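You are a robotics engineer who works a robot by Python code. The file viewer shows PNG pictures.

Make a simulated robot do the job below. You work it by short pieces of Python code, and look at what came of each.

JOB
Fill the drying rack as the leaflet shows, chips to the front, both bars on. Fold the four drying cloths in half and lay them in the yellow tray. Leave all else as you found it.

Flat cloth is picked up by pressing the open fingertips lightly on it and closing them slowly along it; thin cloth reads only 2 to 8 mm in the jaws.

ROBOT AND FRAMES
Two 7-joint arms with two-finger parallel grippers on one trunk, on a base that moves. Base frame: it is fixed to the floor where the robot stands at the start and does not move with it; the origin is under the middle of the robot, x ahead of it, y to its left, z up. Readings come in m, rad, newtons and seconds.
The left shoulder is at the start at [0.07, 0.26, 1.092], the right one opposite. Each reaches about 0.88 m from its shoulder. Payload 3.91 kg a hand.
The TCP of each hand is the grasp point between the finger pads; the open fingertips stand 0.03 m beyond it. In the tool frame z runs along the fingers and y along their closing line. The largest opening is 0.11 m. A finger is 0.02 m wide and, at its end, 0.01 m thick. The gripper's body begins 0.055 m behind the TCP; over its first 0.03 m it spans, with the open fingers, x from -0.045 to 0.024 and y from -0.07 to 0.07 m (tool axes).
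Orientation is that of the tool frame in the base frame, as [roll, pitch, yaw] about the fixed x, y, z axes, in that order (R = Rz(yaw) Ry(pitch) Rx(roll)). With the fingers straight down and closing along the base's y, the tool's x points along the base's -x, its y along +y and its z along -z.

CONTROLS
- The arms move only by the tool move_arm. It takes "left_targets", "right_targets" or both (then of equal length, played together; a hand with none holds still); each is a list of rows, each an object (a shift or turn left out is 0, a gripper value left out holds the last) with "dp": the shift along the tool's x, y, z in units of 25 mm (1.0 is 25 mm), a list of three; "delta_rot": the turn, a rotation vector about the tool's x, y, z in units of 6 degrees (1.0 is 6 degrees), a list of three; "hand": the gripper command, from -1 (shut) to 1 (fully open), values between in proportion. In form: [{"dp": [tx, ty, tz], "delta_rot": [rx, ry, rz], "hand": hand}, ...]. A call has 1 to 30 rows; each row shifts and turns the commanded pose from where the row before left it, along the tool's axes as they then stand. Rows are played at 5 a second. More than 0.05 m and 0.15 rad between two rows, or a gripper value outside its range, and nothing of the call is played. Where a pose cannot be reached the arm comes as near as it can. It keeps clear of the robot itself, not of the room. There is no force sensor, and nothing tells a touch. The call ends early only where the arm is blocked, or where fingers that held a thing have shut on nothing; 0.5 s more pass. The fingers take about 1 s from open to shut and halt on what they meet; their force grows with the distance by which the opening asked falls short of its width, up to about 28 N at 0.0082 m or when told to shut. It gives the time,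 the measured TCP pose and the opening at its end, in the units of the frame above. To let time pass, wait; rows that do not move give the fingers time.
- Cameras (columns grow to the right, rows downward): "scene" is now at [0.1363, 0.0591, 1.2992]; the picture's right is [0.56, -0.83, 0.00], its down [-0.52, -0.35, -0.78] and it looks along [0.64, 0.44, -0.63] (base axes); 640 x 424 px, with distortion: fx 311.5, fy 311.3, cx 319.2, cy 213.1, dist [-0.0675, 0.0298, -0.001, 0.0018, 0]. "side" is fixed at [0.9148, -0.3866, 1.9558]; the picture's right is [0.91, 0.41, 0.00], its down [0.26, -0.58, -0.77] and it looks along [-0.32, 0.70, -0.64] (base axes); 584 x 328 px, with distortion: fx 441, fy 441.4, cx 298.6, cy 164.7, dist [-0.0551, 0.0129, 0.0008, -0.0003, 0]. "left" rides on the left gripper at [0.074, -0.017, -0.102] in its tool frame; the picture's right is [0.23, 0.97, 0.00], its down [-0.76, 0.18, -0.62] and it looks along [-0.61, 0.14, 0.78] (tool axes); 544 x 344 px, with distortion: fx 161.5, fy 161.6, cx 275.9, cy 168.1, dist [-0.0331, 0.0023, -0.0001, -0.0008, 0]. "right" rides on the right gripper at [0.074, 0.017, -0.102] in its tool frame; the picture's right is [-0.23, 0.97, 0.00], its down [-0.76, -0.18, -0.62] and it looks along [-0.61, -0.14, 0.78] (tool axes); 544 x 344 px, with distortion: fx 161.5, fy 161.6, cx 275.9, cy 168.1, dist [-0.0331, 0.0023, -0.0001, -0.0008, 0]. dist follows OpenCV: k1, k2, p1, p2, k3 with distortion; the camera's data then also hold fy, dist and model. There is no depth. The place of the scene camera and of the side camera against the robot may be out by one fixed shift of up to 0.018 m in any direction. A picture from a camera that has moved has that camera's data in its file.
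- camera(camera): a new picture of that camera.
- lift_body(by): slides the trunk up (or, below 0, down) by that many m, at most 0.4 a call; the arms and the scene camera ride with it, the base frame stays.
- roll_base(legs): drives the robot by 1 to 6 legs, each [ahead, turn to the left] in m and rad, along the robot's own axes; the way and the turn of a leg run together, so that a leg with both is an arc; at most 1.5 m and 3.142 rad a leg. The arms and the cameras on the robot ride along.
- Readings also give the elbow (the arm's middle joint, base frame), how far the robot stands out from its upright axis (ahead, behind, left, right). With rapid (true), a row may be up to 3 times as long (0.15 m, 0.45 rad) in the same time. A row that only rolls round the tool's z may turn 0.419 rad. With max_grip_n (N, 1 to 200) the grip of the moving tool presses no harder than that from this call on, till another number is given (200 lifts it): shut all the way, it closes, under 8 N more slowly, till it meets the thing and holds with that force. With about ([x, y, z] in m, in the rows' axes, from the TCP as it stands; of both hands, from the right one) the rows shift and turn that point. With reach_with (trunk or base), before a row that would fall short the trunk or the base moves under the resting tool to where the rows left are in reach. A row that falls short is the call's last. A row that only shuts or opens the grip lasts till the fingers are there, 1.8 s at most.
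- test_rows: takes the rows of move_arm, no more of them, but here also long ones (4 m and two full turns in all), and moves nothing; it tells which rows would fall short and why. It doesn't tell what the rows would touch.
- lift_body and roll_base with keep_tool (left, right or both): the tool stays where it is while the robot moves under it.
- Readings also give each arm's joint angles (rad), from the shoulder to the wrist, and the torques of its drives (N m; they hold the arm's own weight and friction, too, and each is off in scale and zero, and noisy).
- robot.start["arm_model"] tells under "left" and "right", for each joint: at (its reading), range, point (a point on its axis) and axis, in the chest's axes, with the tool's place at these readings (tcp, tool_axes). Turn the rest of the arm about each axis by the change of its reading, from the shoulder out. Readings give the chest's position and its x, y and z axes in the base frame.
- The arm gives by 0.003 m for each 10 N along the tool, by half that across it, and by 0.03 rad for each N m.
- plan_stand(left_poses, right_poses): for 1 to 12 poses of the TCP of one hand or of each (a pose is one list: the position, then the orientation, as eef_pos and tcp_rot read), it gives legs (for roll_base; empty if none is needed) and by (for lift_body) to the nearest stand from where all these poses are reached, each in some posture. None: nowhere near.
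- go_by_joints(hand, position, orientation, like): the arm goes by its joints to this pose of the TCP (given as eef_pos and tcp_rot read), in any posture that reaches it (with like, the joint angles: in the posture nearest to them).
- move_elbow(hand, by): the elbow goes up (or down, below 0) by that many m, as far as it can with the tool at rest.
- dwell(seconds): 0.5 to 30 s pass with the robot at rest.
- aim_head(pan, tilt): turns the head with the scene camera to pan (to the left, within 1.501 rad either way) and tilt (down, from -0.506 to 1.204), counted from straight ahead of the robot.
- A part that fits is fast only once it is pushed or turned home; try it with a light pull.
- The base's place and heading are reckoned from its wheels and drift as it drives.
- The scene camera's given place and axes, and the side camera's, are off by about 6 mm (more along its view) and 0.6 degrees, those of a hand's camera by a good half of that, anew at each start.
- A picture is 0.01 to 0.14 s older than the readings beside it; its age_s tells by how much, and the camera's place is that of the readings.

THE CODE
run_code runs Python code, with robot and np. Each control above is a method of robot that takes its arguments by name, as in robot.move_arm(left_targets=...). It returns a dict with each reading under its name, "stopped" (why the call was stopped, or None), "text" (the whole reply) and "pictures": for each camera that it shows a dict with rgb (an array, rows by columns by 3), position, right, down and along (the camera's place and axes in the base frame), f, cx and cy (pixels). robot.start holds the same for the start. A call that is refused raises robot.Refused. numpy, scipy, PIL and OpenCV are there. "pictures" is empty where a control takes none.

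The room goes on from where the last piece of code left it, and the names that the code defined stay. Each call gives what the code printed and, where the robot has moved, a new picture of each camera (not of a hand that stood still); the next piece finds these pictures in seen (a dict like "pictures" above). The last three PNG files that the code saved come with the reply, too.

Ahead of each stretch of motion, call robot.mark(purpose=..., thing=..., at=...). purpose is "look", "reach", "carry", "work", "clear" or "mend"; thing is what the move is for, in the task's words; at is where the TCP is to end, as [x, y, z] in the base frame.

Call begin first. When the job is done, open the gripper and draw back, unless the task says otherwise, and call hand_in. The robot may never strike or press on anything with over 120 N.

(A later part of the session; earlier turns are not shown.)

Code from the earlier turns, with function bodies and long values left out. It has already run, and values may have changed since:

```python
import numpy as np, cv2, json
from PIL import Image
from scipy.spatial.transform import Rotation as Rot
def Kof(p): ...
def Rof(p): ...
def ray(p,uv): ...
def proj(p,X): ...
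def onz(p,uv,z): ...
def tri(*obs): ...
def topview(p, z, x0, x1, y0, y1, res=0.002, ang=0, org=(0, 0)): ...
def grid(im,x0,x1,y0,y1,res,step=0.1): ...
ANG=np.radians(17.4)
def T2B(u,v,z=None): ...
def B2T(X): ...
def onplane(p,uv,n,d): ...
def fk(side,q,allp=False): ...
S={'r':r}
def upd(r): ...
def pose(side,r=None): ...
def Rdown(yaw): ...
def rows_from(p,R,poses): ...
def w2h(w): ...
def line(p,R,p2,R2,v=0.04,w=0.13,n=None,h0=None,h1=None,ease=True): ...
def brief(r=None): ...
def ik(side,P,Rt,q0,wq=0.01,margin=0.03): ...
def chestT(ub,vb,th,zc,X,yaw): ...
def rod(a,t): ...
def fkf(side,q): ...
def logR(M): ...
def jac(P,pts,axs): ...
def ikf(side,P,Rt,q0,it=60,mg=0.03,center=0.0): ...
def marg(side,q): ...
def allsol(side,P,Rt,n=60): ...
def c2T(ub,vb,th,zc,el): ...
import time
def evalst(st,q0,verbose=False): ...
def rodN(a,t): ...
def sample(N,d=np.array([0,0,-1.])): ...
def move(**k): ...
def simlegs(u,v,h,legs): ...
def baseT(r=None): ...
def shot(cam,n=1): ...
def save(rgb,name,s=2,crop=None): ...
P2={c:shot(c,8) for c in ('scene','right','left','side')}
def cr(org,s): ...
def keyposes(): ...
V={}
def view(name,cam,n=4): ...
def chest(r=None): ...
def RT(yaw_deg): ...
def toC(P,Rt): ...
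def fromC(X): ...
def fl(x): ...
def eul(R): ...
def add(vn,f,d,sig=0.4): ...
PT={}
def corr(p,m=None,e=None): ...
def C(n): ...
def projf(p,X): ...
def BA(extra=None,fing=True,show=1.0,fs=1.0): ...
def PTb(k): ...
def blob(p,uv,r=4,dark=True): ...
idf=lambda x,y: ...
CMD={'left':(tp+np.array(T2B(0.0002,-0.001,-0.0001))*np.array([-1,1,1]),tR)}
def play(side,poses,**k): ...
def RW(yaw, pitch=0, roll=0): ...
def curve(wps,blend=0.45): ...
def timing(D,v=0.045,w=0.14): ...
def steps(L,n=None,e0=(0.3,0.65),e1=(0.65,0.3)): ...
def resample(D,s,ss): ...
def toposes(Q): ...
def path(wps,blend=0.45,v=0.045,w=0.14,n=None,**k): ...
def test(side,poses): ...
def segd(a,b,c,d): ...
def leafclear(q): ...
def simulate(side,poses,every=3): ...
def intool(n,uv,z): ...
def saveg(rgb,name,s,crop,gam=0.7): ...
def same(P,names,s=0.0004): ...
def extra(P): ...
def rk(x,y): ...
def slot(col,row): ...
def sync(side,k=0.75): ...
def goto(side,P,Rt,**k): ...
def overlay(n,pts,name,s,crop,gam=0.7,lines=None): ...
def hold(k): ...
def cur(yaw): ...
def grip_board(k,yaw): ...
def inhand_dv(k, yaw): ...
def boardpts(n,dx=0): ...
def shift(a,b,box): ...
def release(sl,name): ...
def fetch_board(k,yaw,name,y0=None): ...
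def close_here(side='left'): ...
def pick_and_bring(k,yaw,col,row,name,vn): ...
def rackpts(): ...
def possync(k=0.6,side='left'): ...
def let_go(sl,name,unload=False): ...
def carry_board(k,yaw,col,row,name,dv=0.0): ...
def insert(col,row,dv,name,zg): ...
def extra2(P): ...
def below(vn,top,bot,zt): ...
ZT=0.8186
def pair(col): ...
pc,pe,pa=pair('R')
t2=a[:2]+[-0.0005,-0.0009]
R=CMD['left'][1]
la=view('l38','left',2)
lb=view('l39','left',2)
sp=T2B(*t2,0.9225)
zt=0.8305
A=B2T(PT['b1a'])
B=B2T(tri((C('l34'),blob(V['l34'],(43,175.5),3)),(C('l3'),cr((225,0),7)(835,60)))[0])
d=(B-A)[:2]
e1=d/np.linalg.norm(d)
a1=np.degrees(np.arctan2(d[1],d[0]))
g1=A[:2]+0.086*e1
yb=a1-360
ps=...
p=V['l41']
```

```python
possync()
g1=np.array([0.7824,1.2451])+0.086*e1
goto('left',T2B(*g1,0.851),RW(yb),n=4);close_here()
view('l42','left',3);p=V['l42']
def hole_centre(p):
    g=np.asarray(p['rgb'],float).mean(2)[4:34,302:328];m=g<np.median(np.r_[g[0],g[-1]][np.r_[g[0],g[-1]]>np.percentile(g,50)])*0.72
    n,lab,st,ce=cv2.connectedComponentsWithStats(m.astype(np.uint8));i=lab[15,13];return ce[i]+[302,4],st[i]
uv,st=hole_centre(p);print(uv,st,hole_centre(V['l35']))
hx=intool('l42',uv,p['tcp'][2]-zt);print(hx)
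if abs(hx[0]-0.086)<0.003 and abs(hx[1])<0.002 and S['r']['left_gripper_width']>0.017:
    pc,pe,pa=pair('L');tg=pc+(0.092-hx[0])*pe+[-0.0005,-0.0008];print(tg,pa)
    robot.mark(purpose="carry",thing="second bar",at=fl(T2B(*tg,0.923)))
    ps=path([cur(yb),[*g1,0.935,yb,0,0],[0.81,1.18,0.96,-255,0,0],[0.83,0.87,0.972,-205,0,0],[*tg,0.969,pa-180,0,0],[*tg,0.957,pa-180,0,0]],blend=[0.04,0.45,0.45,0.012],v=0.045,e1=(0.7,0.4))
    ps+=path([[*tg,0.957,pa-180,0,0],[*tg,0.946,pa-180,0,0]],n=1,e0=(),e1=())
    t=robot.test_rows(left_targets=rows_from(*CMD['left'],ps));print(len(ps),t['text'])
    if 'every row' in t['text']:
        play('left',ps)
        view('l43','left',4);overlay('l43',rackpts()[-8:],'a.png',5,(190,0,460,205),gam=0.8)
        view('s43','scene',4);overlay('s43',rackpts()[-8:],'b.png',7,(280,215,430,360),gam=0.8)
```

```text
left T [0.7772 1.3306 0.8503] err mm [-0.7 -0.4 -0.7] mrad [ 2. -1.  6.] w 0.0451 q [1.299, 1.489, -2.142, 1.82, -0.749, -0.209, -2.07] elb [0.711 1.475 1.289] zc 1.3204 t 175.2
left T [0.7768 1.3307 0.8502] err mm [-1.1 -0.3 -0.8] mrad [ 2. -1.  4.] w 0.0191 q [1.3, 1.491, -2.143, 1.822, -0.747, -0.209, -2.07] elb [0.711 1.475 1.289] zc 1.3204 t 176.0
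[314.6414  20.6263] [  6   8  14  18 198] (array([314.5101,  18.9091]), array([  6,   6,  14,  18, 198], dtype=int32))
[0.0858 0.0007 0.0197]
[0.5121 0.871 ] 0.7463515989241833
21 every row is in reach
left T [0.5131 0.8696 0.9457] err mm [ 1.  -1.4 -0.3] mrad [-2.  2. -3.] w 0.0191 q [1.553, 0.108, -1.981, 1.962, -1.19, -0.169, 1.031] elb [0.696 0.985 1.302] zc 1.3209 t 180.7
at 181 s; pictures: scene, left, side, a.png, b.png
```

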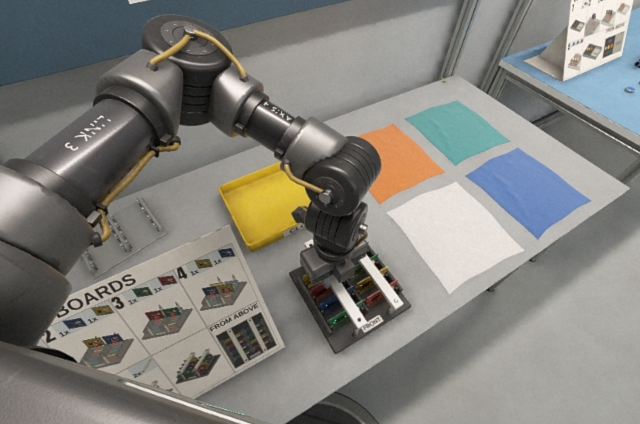

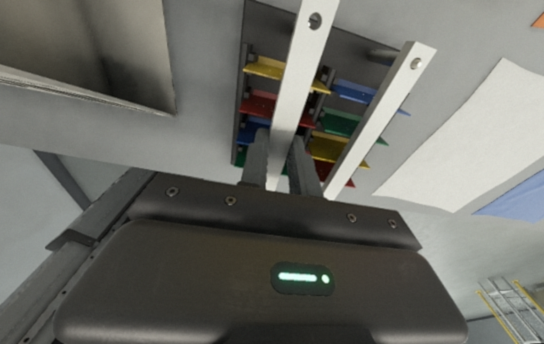

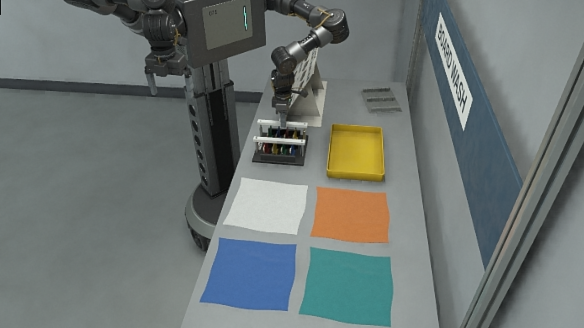

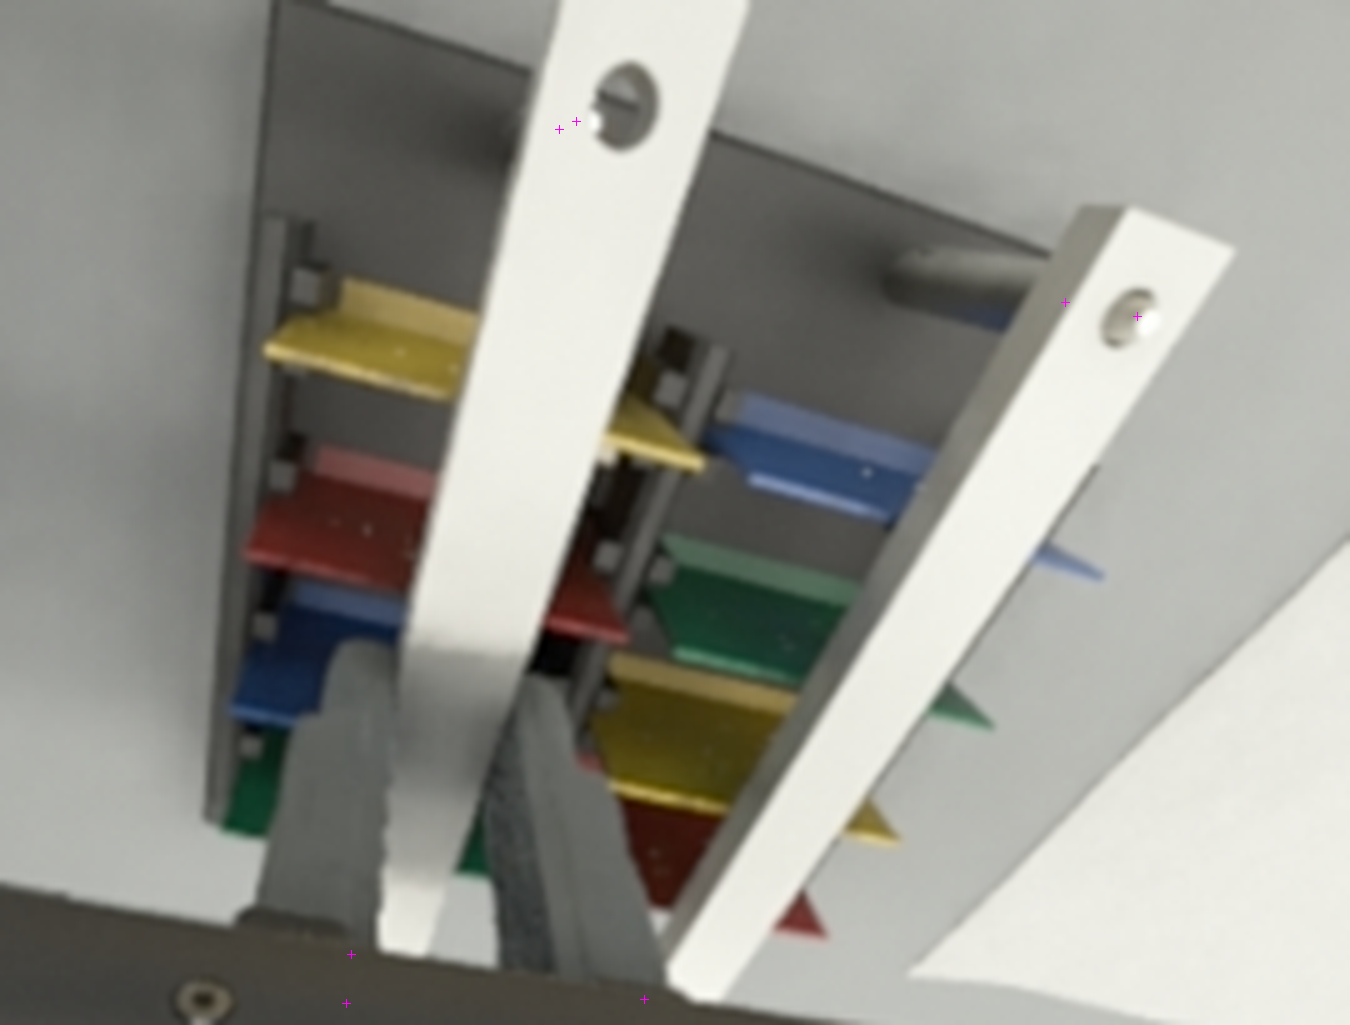

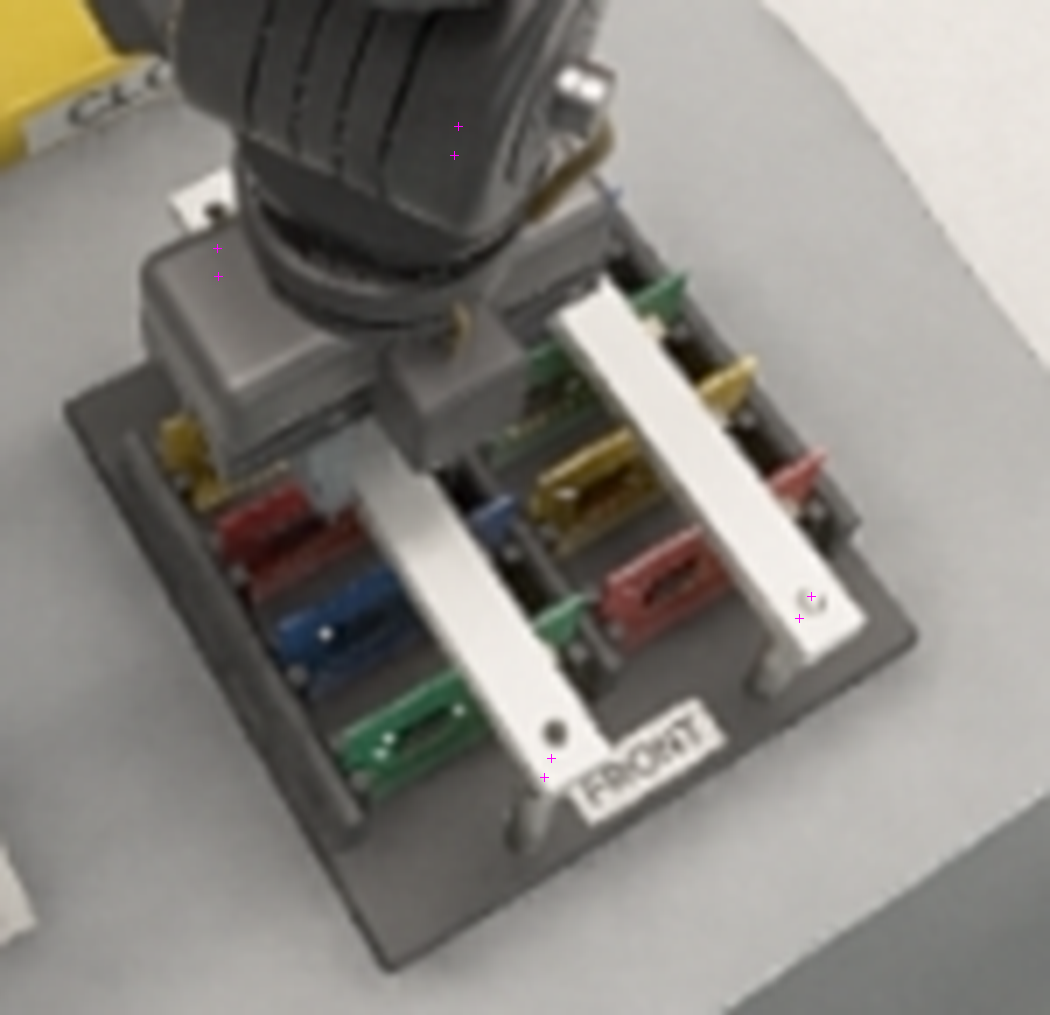

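```python
f=cr((190,0),5);p=C('l43');zb=p['tcp'][2]-0.0197
hole=onz(p,f(624,106),zb);pin=onz(p,f(587,124),0.9067)
print('back hole',B2T(hole),'pin',B2T(pin),'model',B2T(PT['pBL']),'BR seen',B2T(onz(p,f(1146,321),0.9067)))
s=C('s43');g=cr((280,215),7)
hb=onz(s,g(216,212),zb);hf=onz(s,blob(V['s43'],g(555,733),2),zb)
print('scene: back hole',B2T(hb),'front hole',B2T(hf),'FL seen',B2T(onz(C('s37'),g(543,774),0.8897)),B2T(onz(C('s36'),g(541,778),0.8897)))
print('front hole by tool',B2T(p['tcp']+p['Rt']@np.array([hx[0]-0.184,0,0.0197])),B2T(PT['sFL']))
```

```text
back hole [0.5989 0.8707 0.926 ] pin [0.5981 0.8717 0.9067] model [0.5986 0.8727 0.9066] BR seen [0.5991 0.7813 0.9067]
scene: back hole [0.5996 0.8724 0.926 ] front hole [0.4152 0.8712 0.926 ] FL seen [0.4144 0.871  0.8897] [0.4141 0.8713 0.8897]
front hole by tool [0.4149 0.8686 0.9262] [0.4144 0.8705 0.8895]
at 181 s; pictures: none, as the robot has not moved
```

```python
p,R=CMD['left'];a=B2T(p);t2=a[:2]+[-0.0008,0.0008]
play('left',line(p,R,T2B(*t2,0.942),R,n=1)+line(T2B(*t2,0.942),R,T2B(*t2,0.918),R,n=5));print(S['r']['left_joint torques'])
view('l44','left',3);overlay('l44',[],'a.png',5,(190,0,460,205),gam=0.8)
view('s44','scene',4);overlay('s44',[],'b.png',7,(280,215,430,360),gam=0.8)
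```

```text
left T [0.5123 0.8705 0.9232] err mm [ 1.  -1.2  5.2] mrad [-2.  2.  4.] w 0.0191 q [1.503, 0.103, -2.004, 1.918, -1.173, -0.208, 0.998] elb [0.694 0.985 1.283] zc 1.3212 t 182.3
[10.9, -1.62, 5.04, -0.14, 0.47, 0.03, 0.03]
at 182 s; pictures: scene, left, side, a.png, b.png
```

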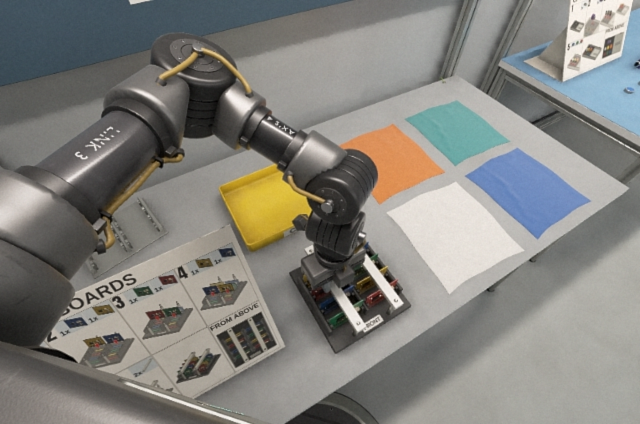

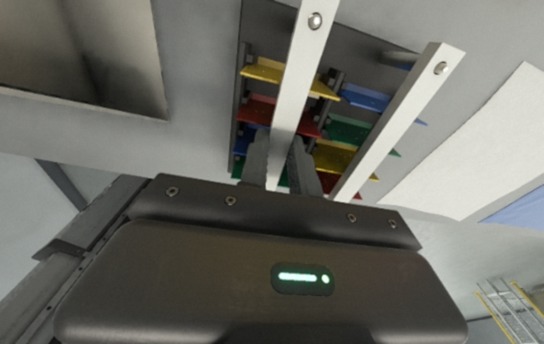

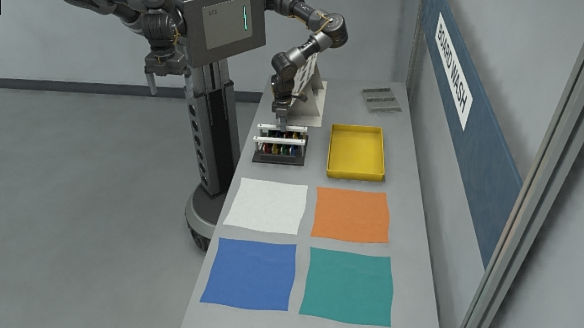

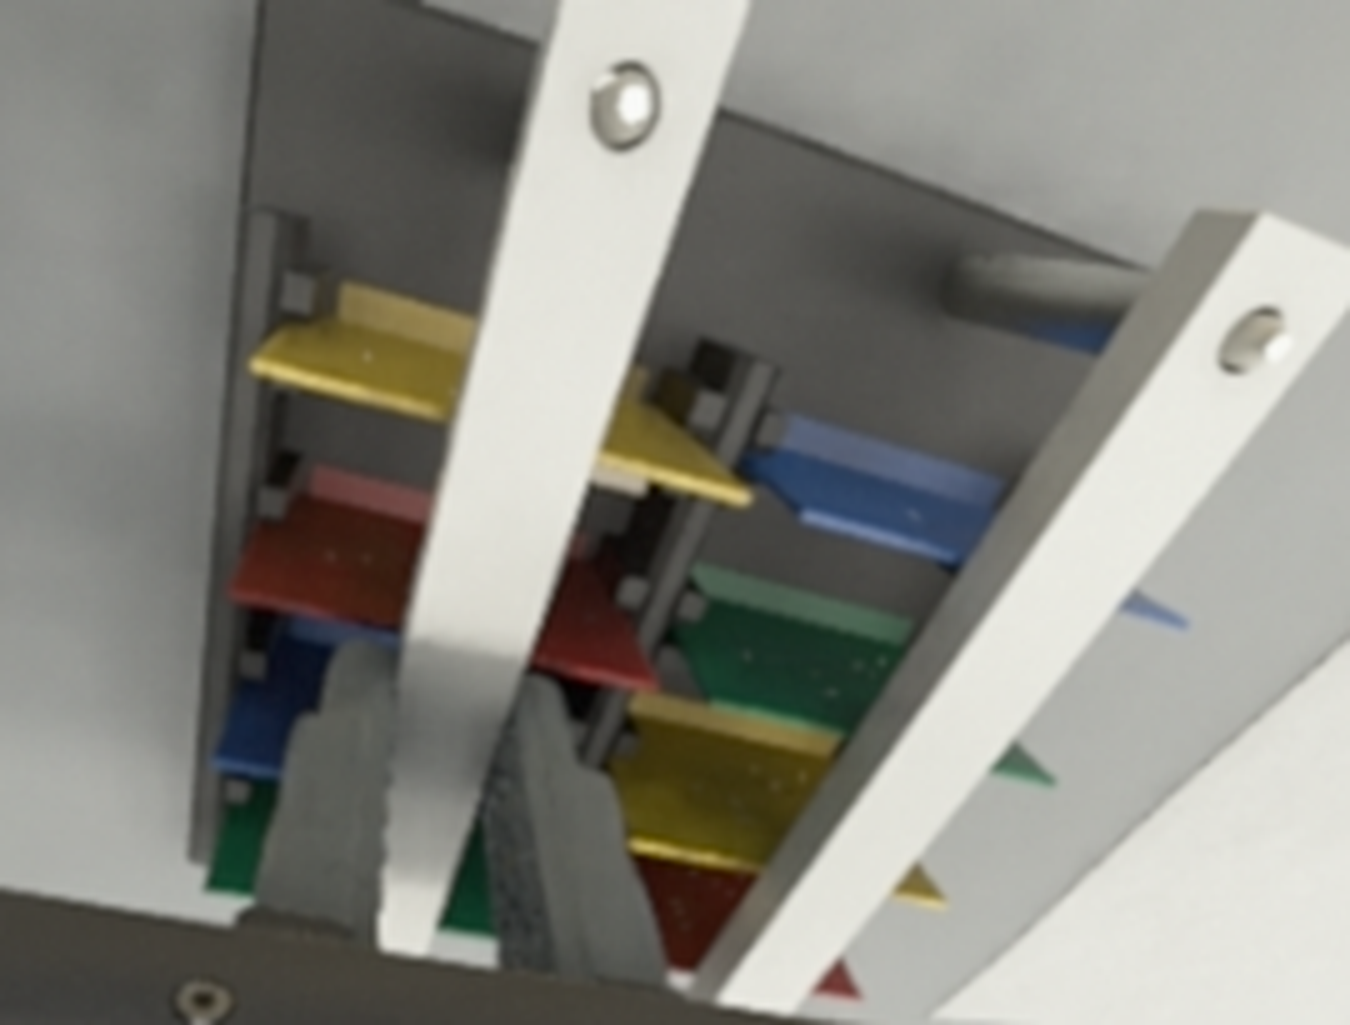

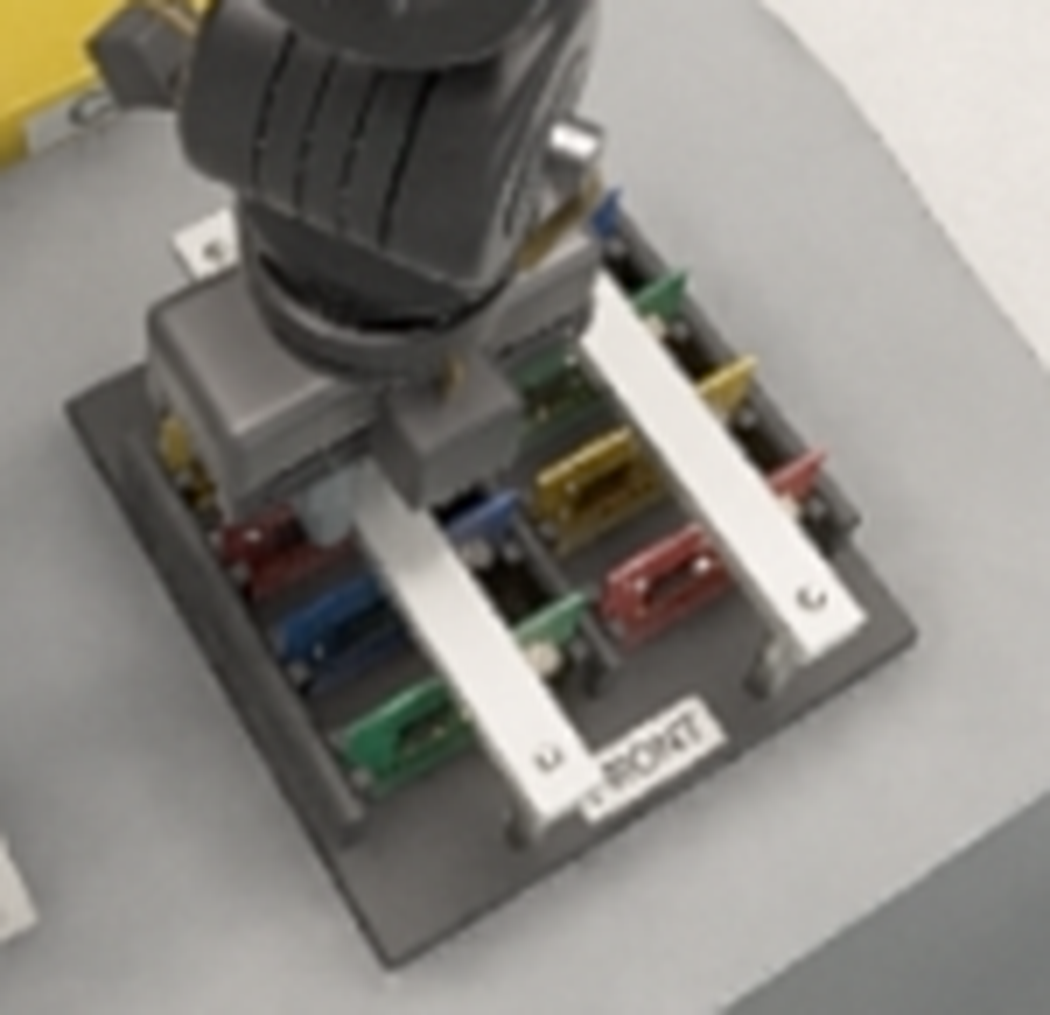

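```python
robot.mark(purpose="clear",thing="second bar",at=fl(T2B(t2[0]-0.01,t2[1]-0.02,1.0)))
sp=T2B(*t2,0.9225)
ps=path([[*t2,0.9225,pa-180,0,0],[*t2,0.97,pa-180,0,0],[t2[0]+0.01,t2[1]-0.02,1.02,pa-160,0,0]],blend=[0.02])
play('left',[(sp,R),(sp,R,w2h(0.05)),(sp,R,w2h(0.05))]+ps)
view('l45','left',3);overlay('l45',[],'a.png',4,(150,0,450,220),gam=0.8)
s=C('s3')
im=topview(s,ZT+0.001,0.3,1.05,-0.05,1.05,0.001,ANG)
Image.fromarray(grid(im,0.3,1.05,-0.05,1.05,0.001)).save('b.png')
```

```text
left T [0.5218 0.8506 1.0198] err mm [ 0.5 -1.2 -0.2] mrad [-1. -1.  6.] w 0.0502 q [1.726, 0.106, -1.922, 1.99, -1.204, 0.007, 1.421] elb [0.694 0.987 1.37 ] zc 1.322 t 184.7
at 185 s; pictures: scene, left, side, a.png, b.png
```

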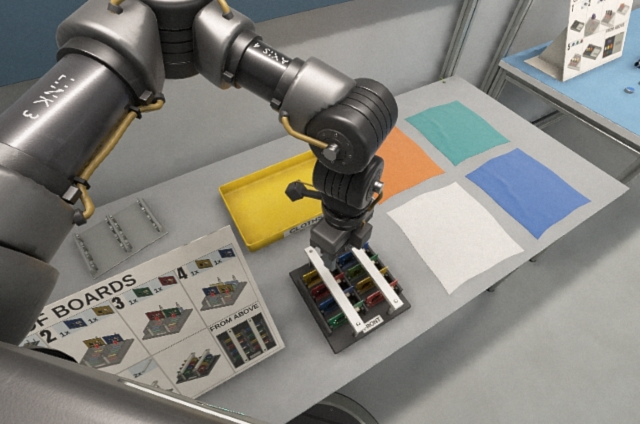

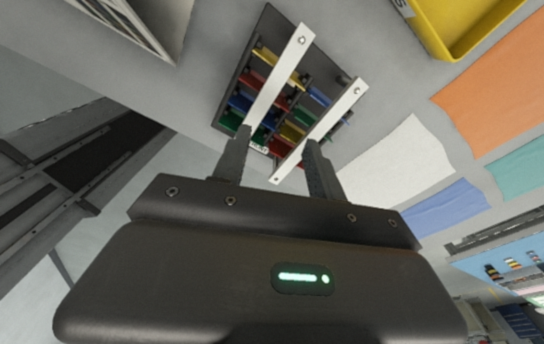

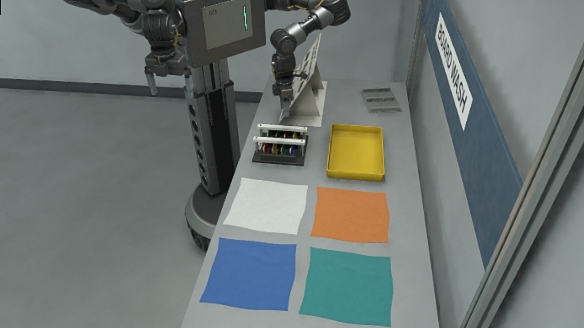

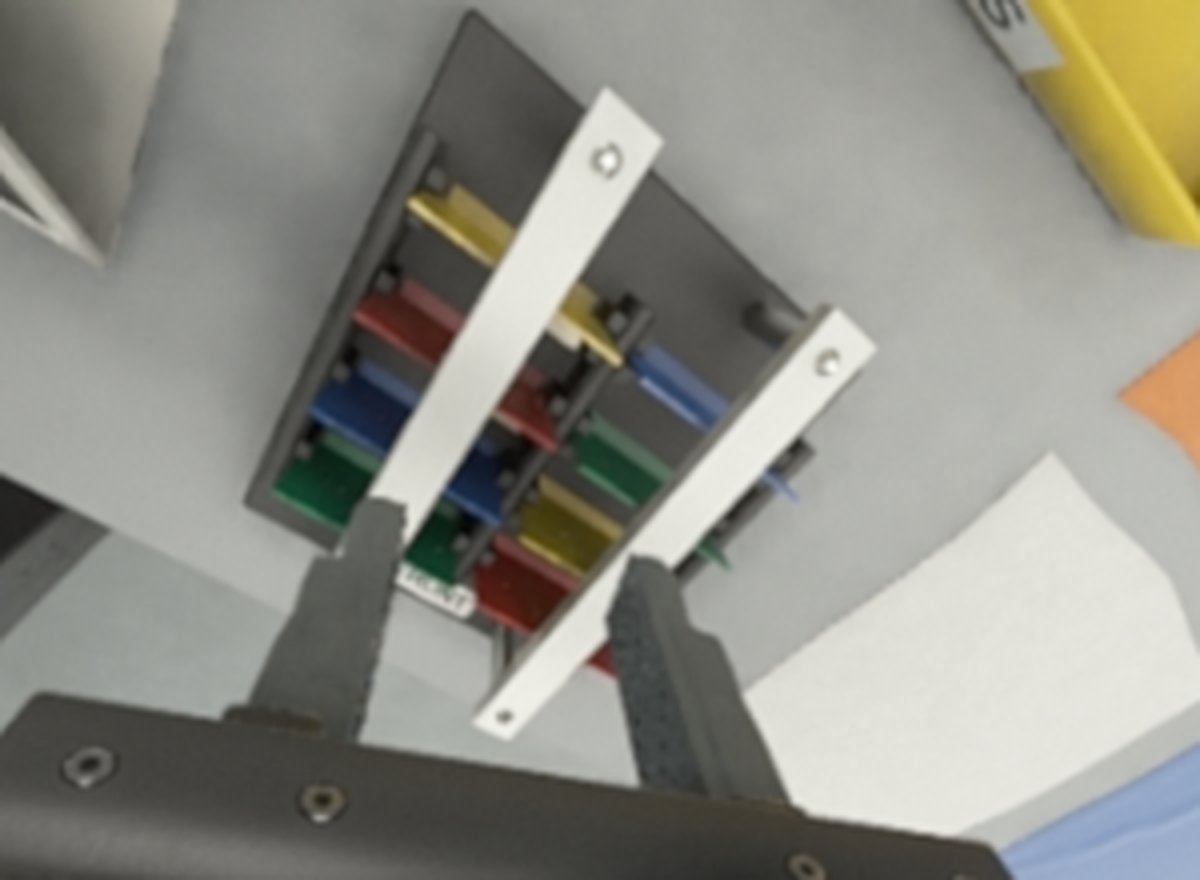

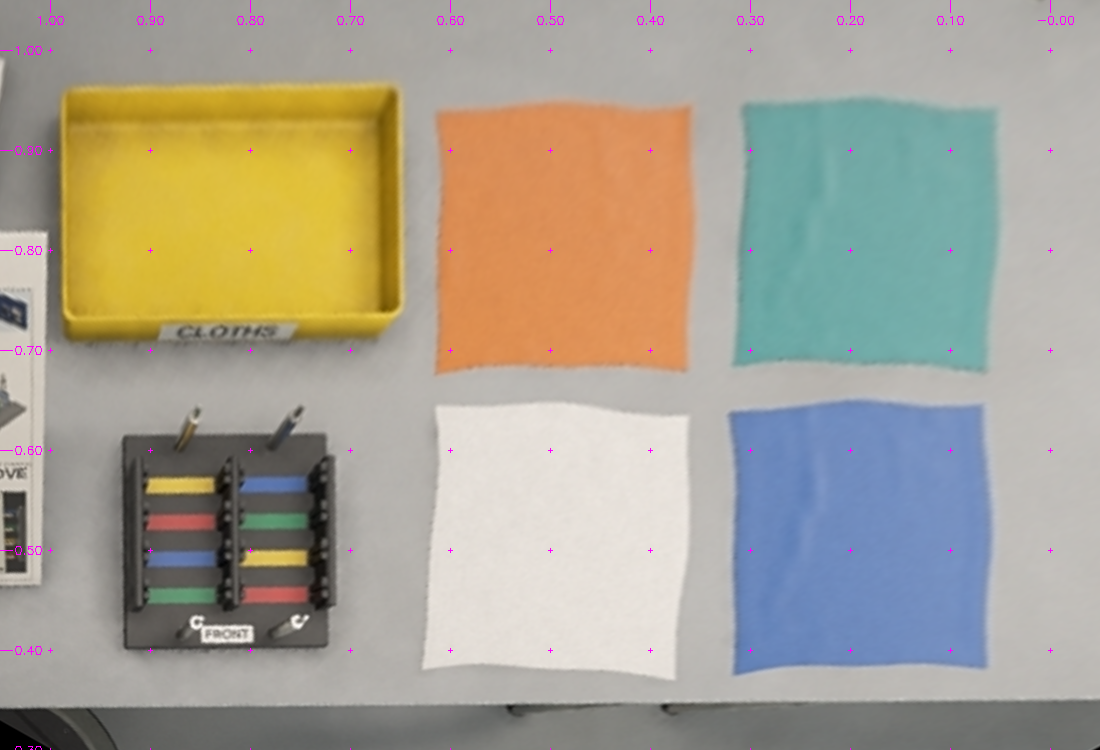

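```python
CL={'white':(0.512,0.49),'blue':(0.513,0.188),'orange':(0.812,0.485),'green':(0.817,0.183)};TR=(0.82,0.828)
def HR(side,tilt=0,psi=0):
    # closing along u, camera outside; tilt>0 leans the fingertips toward +u; psi turns the pair about z
    return Rot.from_euler('z',ANG+np.radians(psi)).as_matrix()@Rot.from_euler('y',-np.radians(tilt)).as_matrix()@Rot.from_euler('z',np.radians(-90 if side=='left' else 90)).as_matrix()@np.diag([-1.,1,-1])
def inchest(st,X,Rb):
    ub,vb,th,zc=st;Rz=Rot.from_euler('z',-th).as_matrix();return Rz@(np.array(X)-[ub,vb,zc]),Rot.from_euler('z',-th-ANG).as_matrix()@Rb
Q0={'left':np.array([1.5,0.2,-1.95,1.5,-1.15,0,2.0]),'right':np.array([1.5,0.2,-1.95,1.5,-1.15,0,-2.0])}
def taskposes(t):
    if t=='tray':return [(TR[0]+0.075,TR[1],1.03,10),(TR[0]+0.07,TR[1],0.96,15),(TR[0]-0.07,TR[1],0.86,25)]
    u,v=CL[t];return [(u,v,0.848,0),(u,v,1.04,0)]
def score(st,t,verbose=False):
    w=9
    for side,sg in(('left',1),('right',-1)):
        q=Q0[side]
        for u,v,z,ti in taskposes(t):
            P,Rt=inchest(st,[u,v+sg*0.1,z],HR(side,ti))
            q,e,er,pts=ikf(side,P,Rt,q,it=24,center=0.3)
            m=marg(side,q) if e<1e-3 and er<0.01 else -e*10-er
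            if P[0]<0.27:m=min(m,P[0]-0.27)
            w=min(w,m)
            if verbose:print(side,P.round(2),q.round(2),round(m,2),round(np.linalg.norm(pts[5]-pts[1]),3))
            if w<-0.3 and not verbose:return w
    return w
t0=time.time();RES={}
for zc in (1.25,1.32):
 for ub in (0.2,0.26,0.32):
  for vb in (0.36,0.44,0.52,0.6,0.68,0.76):
    row=[]
    for t in ('white','orange','blue','green','tray'):
        c=TR if t=='tray' else CL[t];az=np.degrees(np.arctan2(c[1]-vb,c[0]-ub));dist=np.hypot(c[1]-vb,c[0]-ub)
        if dist>0.75 or dist<0.26: row.append('    --    ');continue
        b=max((score((ub,vb,np.radians(h),zc),t),h) for h in (az*0.6,az*0.8,az));RES[(zc,ub,vb,t)]=b;row.append('%5.2f@%4d'%b)
    print(zc,ub,vb,*row)
print(time.time()-t0)
```

```text
1.25 0.2 0.36 -0.72@  22 -2.75@  11  0.14@ -17  0.20@ -12     --    
1.25 0.2 0.44 -0.82@   9 -2.87@   2  0.21@ -31 -0.05@ -13 -0.66@  19
1.25 0.2 0.52 -1.05@  -3 -3.06@  -3  0.22@ -37 -0.35@ -17 -0.52@  21
1.25 0.2 0.6  0.06@ -11  0.13@ -10  0.22@ -42 -0.39@ -27 -0.31@  20
1.25 0.2 0.68  0.17@ -18  0.20@ -14  0.19@ -46     --     -2.88@  13
1.25 0.2 0.76  0.22@ -32 -0.08@ -14 -0.25@ -49     --     -2.96@   6
1.25 0.26 0.36 -0.31@  27 -2.31@  12 -0.08@ -27  0.17@ -10 -0.59@  23
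1.25 0.26 0.44     --     -2.46@   3  0.12@ -26  0.19@ -24 -0.47@  27
1.25 0.26 0.52     --     -2.67@  -3  0.15@ -31 -0.02@ -24 -2.38@  17
1.25 0.26 0.6 -0.29@ -14  0.15@  -9  0.20@ -46 -0.46@ -22 -2.47@  22
1.25 0.26 0.68 -0.01@ -29  0.17@ -11  0.20@ -50 -0.41@ -33 -2.47@  14
1.25 0.26 0.76  0.14@ -28  0.17@ -15  0.07@ -52     --     -2.52@   6
1.25 0.32 0.36     --     -1.92@  14     --      0.18@ -11 -0.53@  34
1.25 0.32 0.44     --     -2.03@   5 -0.28@ -31  0.19@ -16 -0.36@  37
1.25 0.32 0.52     --     -2.23@  -2  0.03@ -35  0.18@ -34 -2.01@  31
1.25 0.32 0.6     --      0.17@ -10  0.03@ -38 -0.07@ -31 -2.06@  24
1.25 0.32 0.68 -0.35@ -26  0.18@ -12  0.18@ -54 -0.64@ -36 -2.02@  16
1.25 0.32 0.76 -0.22@ -32  0.19@ -17  0.08@ -57     --     -2.05@   7
1.32 0.2 0.36 -0.91@  22 -2.94@  11  0.19@ -17  0.04@  -9     --    
1.32 0.2 0.44 -1.04@   9 -3.16@   4  0.23@ -31 -0.21@ -13 -0.66@  19
1.32 0.2 0.52 -1.33@  -3 -3.43@  -1  0.23@ -37 -0.41@ -22 -0.48@  21
1.32 0.2 0.6  0.10@ -11  0.17@ -10  0.23@ -42 -0.45@ -34 -0.41@  20
1.32 0.2 0.68  0.21@ -18  0.03@ -10  0.20@ -46     --     -2.87@  13
1.32 0.2 0.76  0.24@ -32 -0.24@ -14 -0.44@ -49     --     -3.02@   5
1.32 0.26 0.36 -0.53@  27 -2.51@  12 -0.01@ -20  0.21@ -17 -0.59@  23
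1.32 0.26 0.44     --     -2.76@   4  0.16@ -26  0.20@ -19 -0.48@  27
1.32 0.26 0.52     --     -2.91@  -3  0.15@ -31 -0.22@ -18 -0.31@  28
1.32 0.26 0.6 -0.17@ -14  0.19@  -9  0.21@ -46 -0.58@ -22 -2.40@  22
1.32 0.26 0.68 -0.00@ -22  0.22@ -19  0.20@ -50 -0.36@ -41 -2.42@  14
1.32 0.26 0.76  0.18@ -28  0.19@ -21 -0.20@ -52     --     -2.56@   4
1.32 0.32 0.36     --     -2.09@  14     --      0.22@ -11 -0.54@  34
1.32 0.32 0.44     --     -2.23@   4 -0.20@ -31  0.23@ -16 -0.38@  37
1.32 0.32 0.52     --     -2.49@  -4  0.05@ -35  0.21@ -27 -2.00@  31
1.32 0.32 0.6     --      0.19@ -10  0.03@ -38 -0.31@ -31 -2.02@  24
1.32 0.32 0.68 -0.29@ -26  0.22@ -12  0.18@ -54 -0.81@ -27 -2.04@  16
1.32 0.32 0.76 -0.15@ -32  0.23@ -17  0.03@ -57     --     -2.09@   7
5.06585431098938
at 185 s; pictures: none, as the robot has not moved
```

```python
Q0={s:np.array([1.5,0.2,-1.95,1.5,-1.15,0,1.6]) for s in('left','right')}
RES={}
for zc in (1.2,1.27,1.32):
 for ub in (0.2,0.26,0.32):
  for vb in (0.36,0.44,0.52,0.6,0.68,0.76):
    row=[]
    for t in ('white','orange','blue','green','tray'):
        c=TR if t=='tray' else CL[t];az=np.degrees(np.arctan2(c[1]-vb,c[0]-ub));dist=np.hypot(c[1]-vb,c[0]-ub)
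        if dist>0.75 or dist<0.26: row.append('    --    ');continue
        b=max((score((ub,vb,np.radians(h),zc),t),h) for h in (az*0.6,az*0.8,az));RES[(zc,ub,vb,t)]=b;row.append('%5.2f@%4d'%b)
    print(zc,ub,vb,*row)
```

```text
1.2 0.2 0.36  0.08@  13  0.22@  11  0.14@ -17  0.21@ -12     --    
1.2 0.2 0.44  0.03@   7  0.24@   2  0.26@ -23  0.03@ -13 -0.69@  19
1.2 0.2 0.52  0.03@  -3  0.24@  -1  0.26@ -37 -0.27@ -17 -0.34@  15
1.2 0.2 0.6  0.06@ -11  0.22@  -6  0.25@ -52 -0.42@ -27 -0.05@  12
1.2 0.2 0.68  0.17@ -18  0.21@ -14  0.21@ -46     --      0.17@   8
1.2 0.2 0.76  0.26@ -32  0.03@ -14 -0.20@ -49     --      0.22@   3
1.2 0.26 0.36 -0.23@  16  0.26@  12 -0.08@ -27  0.25@ -14 -0.60@  23
1.2 0.26 0.44     --      0.28@   4  0.12@ -26  0.23@ -24 -0.30@  20
1.2 0.26 0.52     --      0.28@  -3  0.14@ -31  0.08@ -24  0.03@  17
1.2 0.26 0.6 -0.28@ -14  0.27@ -11  0.20@ -46 -0.40@ -22  0.18@  22
1.2 0.26 0.68 -0.01@ -29  0.24@ -15  0.21@ -50 -0.32@ -33  0.21@   8
1.2 0.26 0.76  0.14@ -28  0.24@ -26  0.10@ -52     --      0.23@   4
1.2 0.32 0.36     --      0.30@  14     --      0.28@ -19 -0.48@  34
1.2 0.32 0.44     --      0.30@   4 -0.28@ -31  0.25@ -27  0.03@  30
1.2 0.32 0.52     --      0.30@  -3  0.03@ -35  0.24@ -34  0.15@  31
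1.2 0.32 0.6     --      0.30@ -13  0.03@ -38  0.03@ -31  0.16@  24
1.2 0.32 0.68 -0.34@ -26  0.28@ -21  0.19@ -54 -0.55@ -36  0.18@   9
1.2 0.32 0.76 -0.23@ -32  0.25@ -29  0.10@ -57     --      0.20@   4
1.27 0.2 0.36  0.09@  13  0.23@   6  0.15@ -17  0.20@ -12     --    
1.27 0.2 0.44  0.03@   7  0.24@   2  0.25@ -31 -0.09@ -13 -0.58@  19
1.27 0.2 0.52  0.03@  -3  0.24@  -1  0.24@ -37 -0.38@ -17 -0.27@  15
1.27 0.2 0.6  0.06@ -11  0.23@  -6  0.24@ -52 -0.43@ -27 -0.03@  12
1.27 0.2 0.68  0.17@ -18  0.20@ -14  0.21@ -46     --      0.22@  10
1.27 0.2 0.76  0.25@ -32 -0.12@ -14 -0.27@ -49     --      0.24@   6
1.27 0.26 0.36 -0.22@  16  0.27@  10 -0.06@ -27  0.25@ -10 -0.49@  23
1.27 0.26 0.44     --      0.28@   4  0.13@ -26  0.22@ -19 -0.30@  20
1.27 0.26 0.52     --      0.28@  -3  0.16@ -31 -0.09@ -24  0.06@  23
1.27 0.26 0.6 -0.27@ -14  0.27@  -9  0.20@ -46 -0.49@ -22  0.16@  22
1.27 0.26 0.68 -0.00@ -22  0.25@ -11  0.20@ -50 -0.45@ -33  0.19@   8
1.27 0.26 0.76  0.15@ -28  0.21@ -21  0.03@ -52     --      0.22@   4
1.27 0.32 0.36     --      0.30@  14     --      0.28@ -19 -0.53@  34
1.27 0.32 0.44     --      0.30@   5 -0.26@ -31  0.26@ -21  0.08@  30
1.27 0.32 0.52     --      0.30@  -4  0.03@ -35  0.22@ -27  0.11@  31
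1.27 0.32 0.6     --      0.30@ -13  0.03@ -38 -0.13@ -31  0.12@  24
1.27 0.32 0.68 -0.33@ -26  0.28@ -21  0.18@ -54 -0.72@ -36  0.14@   9
1.27 0.32 0.76 -0.21@ -32  0.25@ -23  0.07@ -57     --      0.17@   4
1.32 0.2 0.36  0.13@  13  0.22@   9  0.19@ -17  0.04@  -9     --    
1.32 0.2 0.44  0.06@   5  0.24@   2  0.24@ -31 -0.21@ -13 -0.69@  19
1.32 0.2 0.52  0.06@  -3  0.24@  -1  0.23@ -37 -0.41@ -22 -0.30@  15
1.32 0.2 0.6  0.10@ -11  0.22@  -8  0.24@ -52 -0.45@ -34 -0.05@  12
1.32 0.2 0.68  0.21@ -18  0.03@ -10  0.20@ -46     --      0.24@  10
1.32 0.2 0.76  0.24@ -32 -0.24@ -14 -0.43@ -49     --      0.26@   3
1.32 0.26 0.36 -0.12@  16  0.27@   7 -0.01@ -20  0.25@ -10 -0.58@  23
1.32 0.26 0.44     --      0.28@   2  0.16@ -26  0.21@ -19 -0.32@  20
1.32 0.26 0.52     --      0.28@  -2  0.15@ -31 -0.22@ -18  0.03@  17
1.32 0.26 0.6 -0.17@ -14  0.27@  -7  0.20@ -46 -0.58@ -22  0.16@  13
1.32 0.26 0.68 -0.00@ -22  0.25@ -11  0.20@ -50 -0.36@ -41  0.19@   8
1.32 0.26 0.76  0.18@ -28  0.21@ -21 -0.20@ -52     --      0.23@   4
1.32 0.32 0.36     --      0.29@  14     --      0.28@ -15 -0.51@  25
1.32 0.32 0.44     --      0.30@   5 -0.20@ -31  0.26@ -21  0.06@  30
1.32 0.32 0.52     --      0.30@  -4  0.05@ -35  0.22@ -27  0.10@  31
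1.32 0.32 0.6     --      0.29@ -13  0.03@ -38 -0.31@ -31  0.11@  19
1.32 0.32 0.68 -0.29@ -26  0.28@ -17  0.18@ -54 -0.81@ -27  0.13@   9
1.32 0.32 0.76 -0.15@ -32  0.26@ -23  0.03@ -57     --      0.16@   4
at 185 s; pictures: none, as the robot has not moved
```

```python
LE=[(np.array([0.618,1.01,1.085]),np.array([0.61,1.44,1.085])),(np.array([0.618,1.01,1.085]),np.array([0.464,1.01,0.82]))]
def armpts(side,st,q):
    P,Rt,pts,axs=fkf(side,np.array(q));return [c2T(*st,x) for x in (pts[1],pts[3],pts[4],pts[5],P-Rt[:,2]*0.06,P-Rt[:,2]*0.11+Rt[:,0]*0.085)]
def lclear(st,q):
    J=armpts('left',st,q);return min(segd(J[i],J[i+1],*e) for i in range(4) for e in LE)
def layeval(st,poses,hs=0.1,verbose=False):
    w=9;cl=9
    for side,sg in(('left',1),('right',-1)):
        q=Q0[side]
        for u,v,z,ti in poses:
            P,Rt=inchest(st,[u,v+sg*hs,z],HR(side,ti));q,e,er,pts=ikf(side,P,Rt,q,it=24,center=0.3)
            m=marg(side,q) if e<1e-3 and er<0.01 else -e*10-er;w=min(w,m)
            if side=='left':cl=min(cl,lclear(st,q))
            if verbose:print(side,q.round(2),round(m,2),round(np.linalg.norm(pts[5]-pts[1]),3),np.round(armpts(side,st,q)[1:4],2).tolist(),round(lclear(st,q),3) if side=='left' else '')
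    return round(float(w),2),round(float(cl),3)
lays={'pull25':[(0.89,0.825,1.03,10),(0.89,0.825,0.96,15),(0.75,0.825,0.86,25)],'pull15':[(0.895,0.825,1.03,12),(0.895,0.825,0.96,15),(0.765,0.825,0.86,15)],
      'pull5':[(0.895,0.825,1.03,12),(0.895,0.825,0.96,12),(0.765,0.825,0.86,5)],'push0':[(0.745,0.825,1.03,0),(0.745,0.825,0.96,0),(0.875,0.825,0.86,0)]}
for st in [(0.21,0.69,10,1.27),(0.21,0.69,10,1.32),(0.23,0.65,12,1.27),(0.23,0.65,20,1.27),(0.23,0.65,20,1.32),(0.26,0.6,22,1.27),(0.26,0.6,22,1.32),(0.31,0.52,31,1.25),(0.31,0.55,28,1.27),(0.31,0.55,35,1.27)]:
    print(st,{k:layeval((st[0],st[1],np.radians(st[2]),st[3]),p) for k,p in lays.items()})
layeval((0.23,0.65,np.radians(16),1.3),lays['pull15'],verbose=True)
```

```text
(0.21, 0.69, 10, 1.27) {'pull25': (0.23, 0.044), 'pull15': (0.24, 0.075), 'pull5': (0.24, 0.096), 'push0': (-0.25, 0.129)}
(0.21, 0.69, 10, 1.32) {'pull25': (0.24, 0.039), 'pull15': (0.25, 0.073), 'pull5': (0.25, 0.096), 'push0': (-0.39, 0.138)}
(0.23, 0.65, 12, 1.27) {'pull25': (0.2, 0.041), 'pull15': (0.23, 0.074), 'pull5': (0.23, 0.096), 'push0': (-0.1, 0.141)}
(0.23, 0.65, 20, 1.27) {'pull25': (0.12, 0.038), 'pull15': (0.13, 0.067), 'pull5': (0.11, 0.092), 'push0': (-0.52, 0.139)}
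(0.23, 0.65, 20, 1.32) {'pull25': (0.08, 0.037), 'pull15': (0.12, 0.071), 'pull5': (-0.04, 0.08), 'push0': (-0.64, 0.146)}
(0.26, 0.6, 22, 1.27) {'pull25': (0.16, 0.035), 'pull15': (0.23, 0.065), 'pull5': (0.24, 0.09), 'push0': (-0.33, 0.153)}
(0.26, 0.6, 22, 1.32) {'pull25': (0.16, 0.032), 'pull15': (0.24, 0.065), 'pull5': (0.21, 0.094), 'push0': (-0.48, 0.153)}
(0.31, 0.52, 31, 1.25) {'pull25': (0.13, 0.041), 'pull15': (0.21, 0.066), 'pull5': (0.22, 0.093), 'push0': (-0.34, 0.153)}
(0.31, 0.55, 28, 1.27) {'pull25': (0.12, 0.035), 'pull15': (0.21, 0.065), 'pull5': (0.24, 0.091), 'push0': (-0.16, 0.153)}
(0.31, 0.55, 35, 1.27) {'pull25': (0.05, 0.04), 'pull15': (0.06, 0.067), 'pull5': (0.04, 0.097), 'push0': (-0.36, 0.153)}
left [ 1.66 -0.1  -2.05  0.62 -1.15  0.34  0.54] 0.3 0.636 [[0.6, 0.96, 1.32], [0.83, 0.9, 1.28], [0.86, 0.92, 1.22]] 0.236
left [ 1.49 -0.06 -1.86  0.59 -1.11  0.08  0.44] 0.34 0.64 [[0.6, 0.97, 1.26], [0.82, 0.92, 1.22], [0.85, 0.92, 1.14]] 0.177
left [ 1.28  0.29 -1.72  1.34 -1.08 -0.4   0.71] 0.39 0.553 [[0.55, 1.09, 1.19], [0.72, 0.95, 1.12], [0.72, 0.92, 1.04]] 0.068
right [ 1.72  0.07 -1.99  1.12 -1.22  0.11  1.35] 0.25 0.581 [[0.73, 0.52, 1.35], [0.83, 0.73, 1.29], [0.86, 0.72, 1.22]] 
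right [ 1.56  0.08 -1.91  1.08 -1.19 -0.11  1.3 ] 0.27 0.588 [[0.73, 0.52, 1.28], [0.83, 0.72, 1.22], [0.85, 0.72, 1.14]] 
right [ 1.36  0.1  -1.91  1.45 -1.21 -0.43  1.64] 0.26 0.529 [[0.73, 0.51, 1.21], [0.73, 0.73, 1.12], [0.72, 0.72, 1.04]]
at 185 s; pictures: none, as the robot has not moved
```

```python
push=[(0.745,0.825,1.03,0),(0.745,0.825,0.96,0),(0.885,0.825,0.86,0)]
for zc in (1.2,1.26):
 for ub in (0.25,0.28,0.31,0.34):
  row=[]
  for vb in (0.5,0.55,0.6,0.65,0.7):
    b=max((layeval((ub,vb,np.radians(h),zc),push),h) for h in (0,5,10,15,20,25));row.append('v%.2f %5.2f/%.2f@%2d'%(vb,*b[0],b[1]))
  print(zc,ub,*row,sep=' | ')
saveg(V['d3']['rgb'],'a.png',5,(170,0,290,260),0.7)
saveg(P2['side']['rgb'],'b.png',5,(110,0,240,290),0.7)
```

```text
1.2 | 0.25 | v0.50 -0.37/0.15@15 | v0.55 -0.08/0.15@15 | v0.60  0.03/0.14@15 | v0.65  0.20/0.11@10 | v0.70  0.27/0.10@10
1.2 | 0.28 | v0.50 -0.13/0.15@20 | v0.55  0.05/0.14@15 | v0.60  0.26/0.12@15 | v0.65  0.27/0.11@10 | v0.70  0.27/0.12@ 5
1.2 | 0.31 | v0.50  0.10/0.15@20 | v0.55  0.26/0.13@20 | v0.60  0.26/0.12@20 | v0.65  0.27/0.12@10 | v0.70  0.29/0.12@10
1.2 | 0.34 | v0.50  0.25/0.15@25 | v0.55  0.26/0.13@25 | v0.60  0.28/0.12@20 | v0.65  0.29/0.12@15 | v0.70  0.30/0.12@10
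1.26 | 0.25 | v0.50 -0.45/0.15@15 | v0.55 -0.23/0.15@15 | v0.60 -0.13/0.15@10 | v0.65  0.12/0.14@10 | v0.70  0.24/0.13@10
1.26 | 0.28 | v0.50 -0.26/0.15@20 | v0.55 -0.03/0.15@15 | v0.60  0.23/0.15@15 | v0.65  0.28/0.13@15 | v0.70  0.29/0.13@10
1.26 | 0.31 | v0.50  0.03/0.15@20 | v0.55  0.27/0.15@20 | v0.60  0.29/0.14@20 | v0.65  0.29/0.13@15 | v0.70  0.30/0.14@10
1.26 | 0.34 | v0.50  0.26/0.15@25 | v0.55  0.29/0.15@25 | v0.60  0.29/0.13@20 | v0.65  0.30/0.14@15 | v0.70  0.30/0.14@10
at 185 s; pictures: a.png, b.png
```

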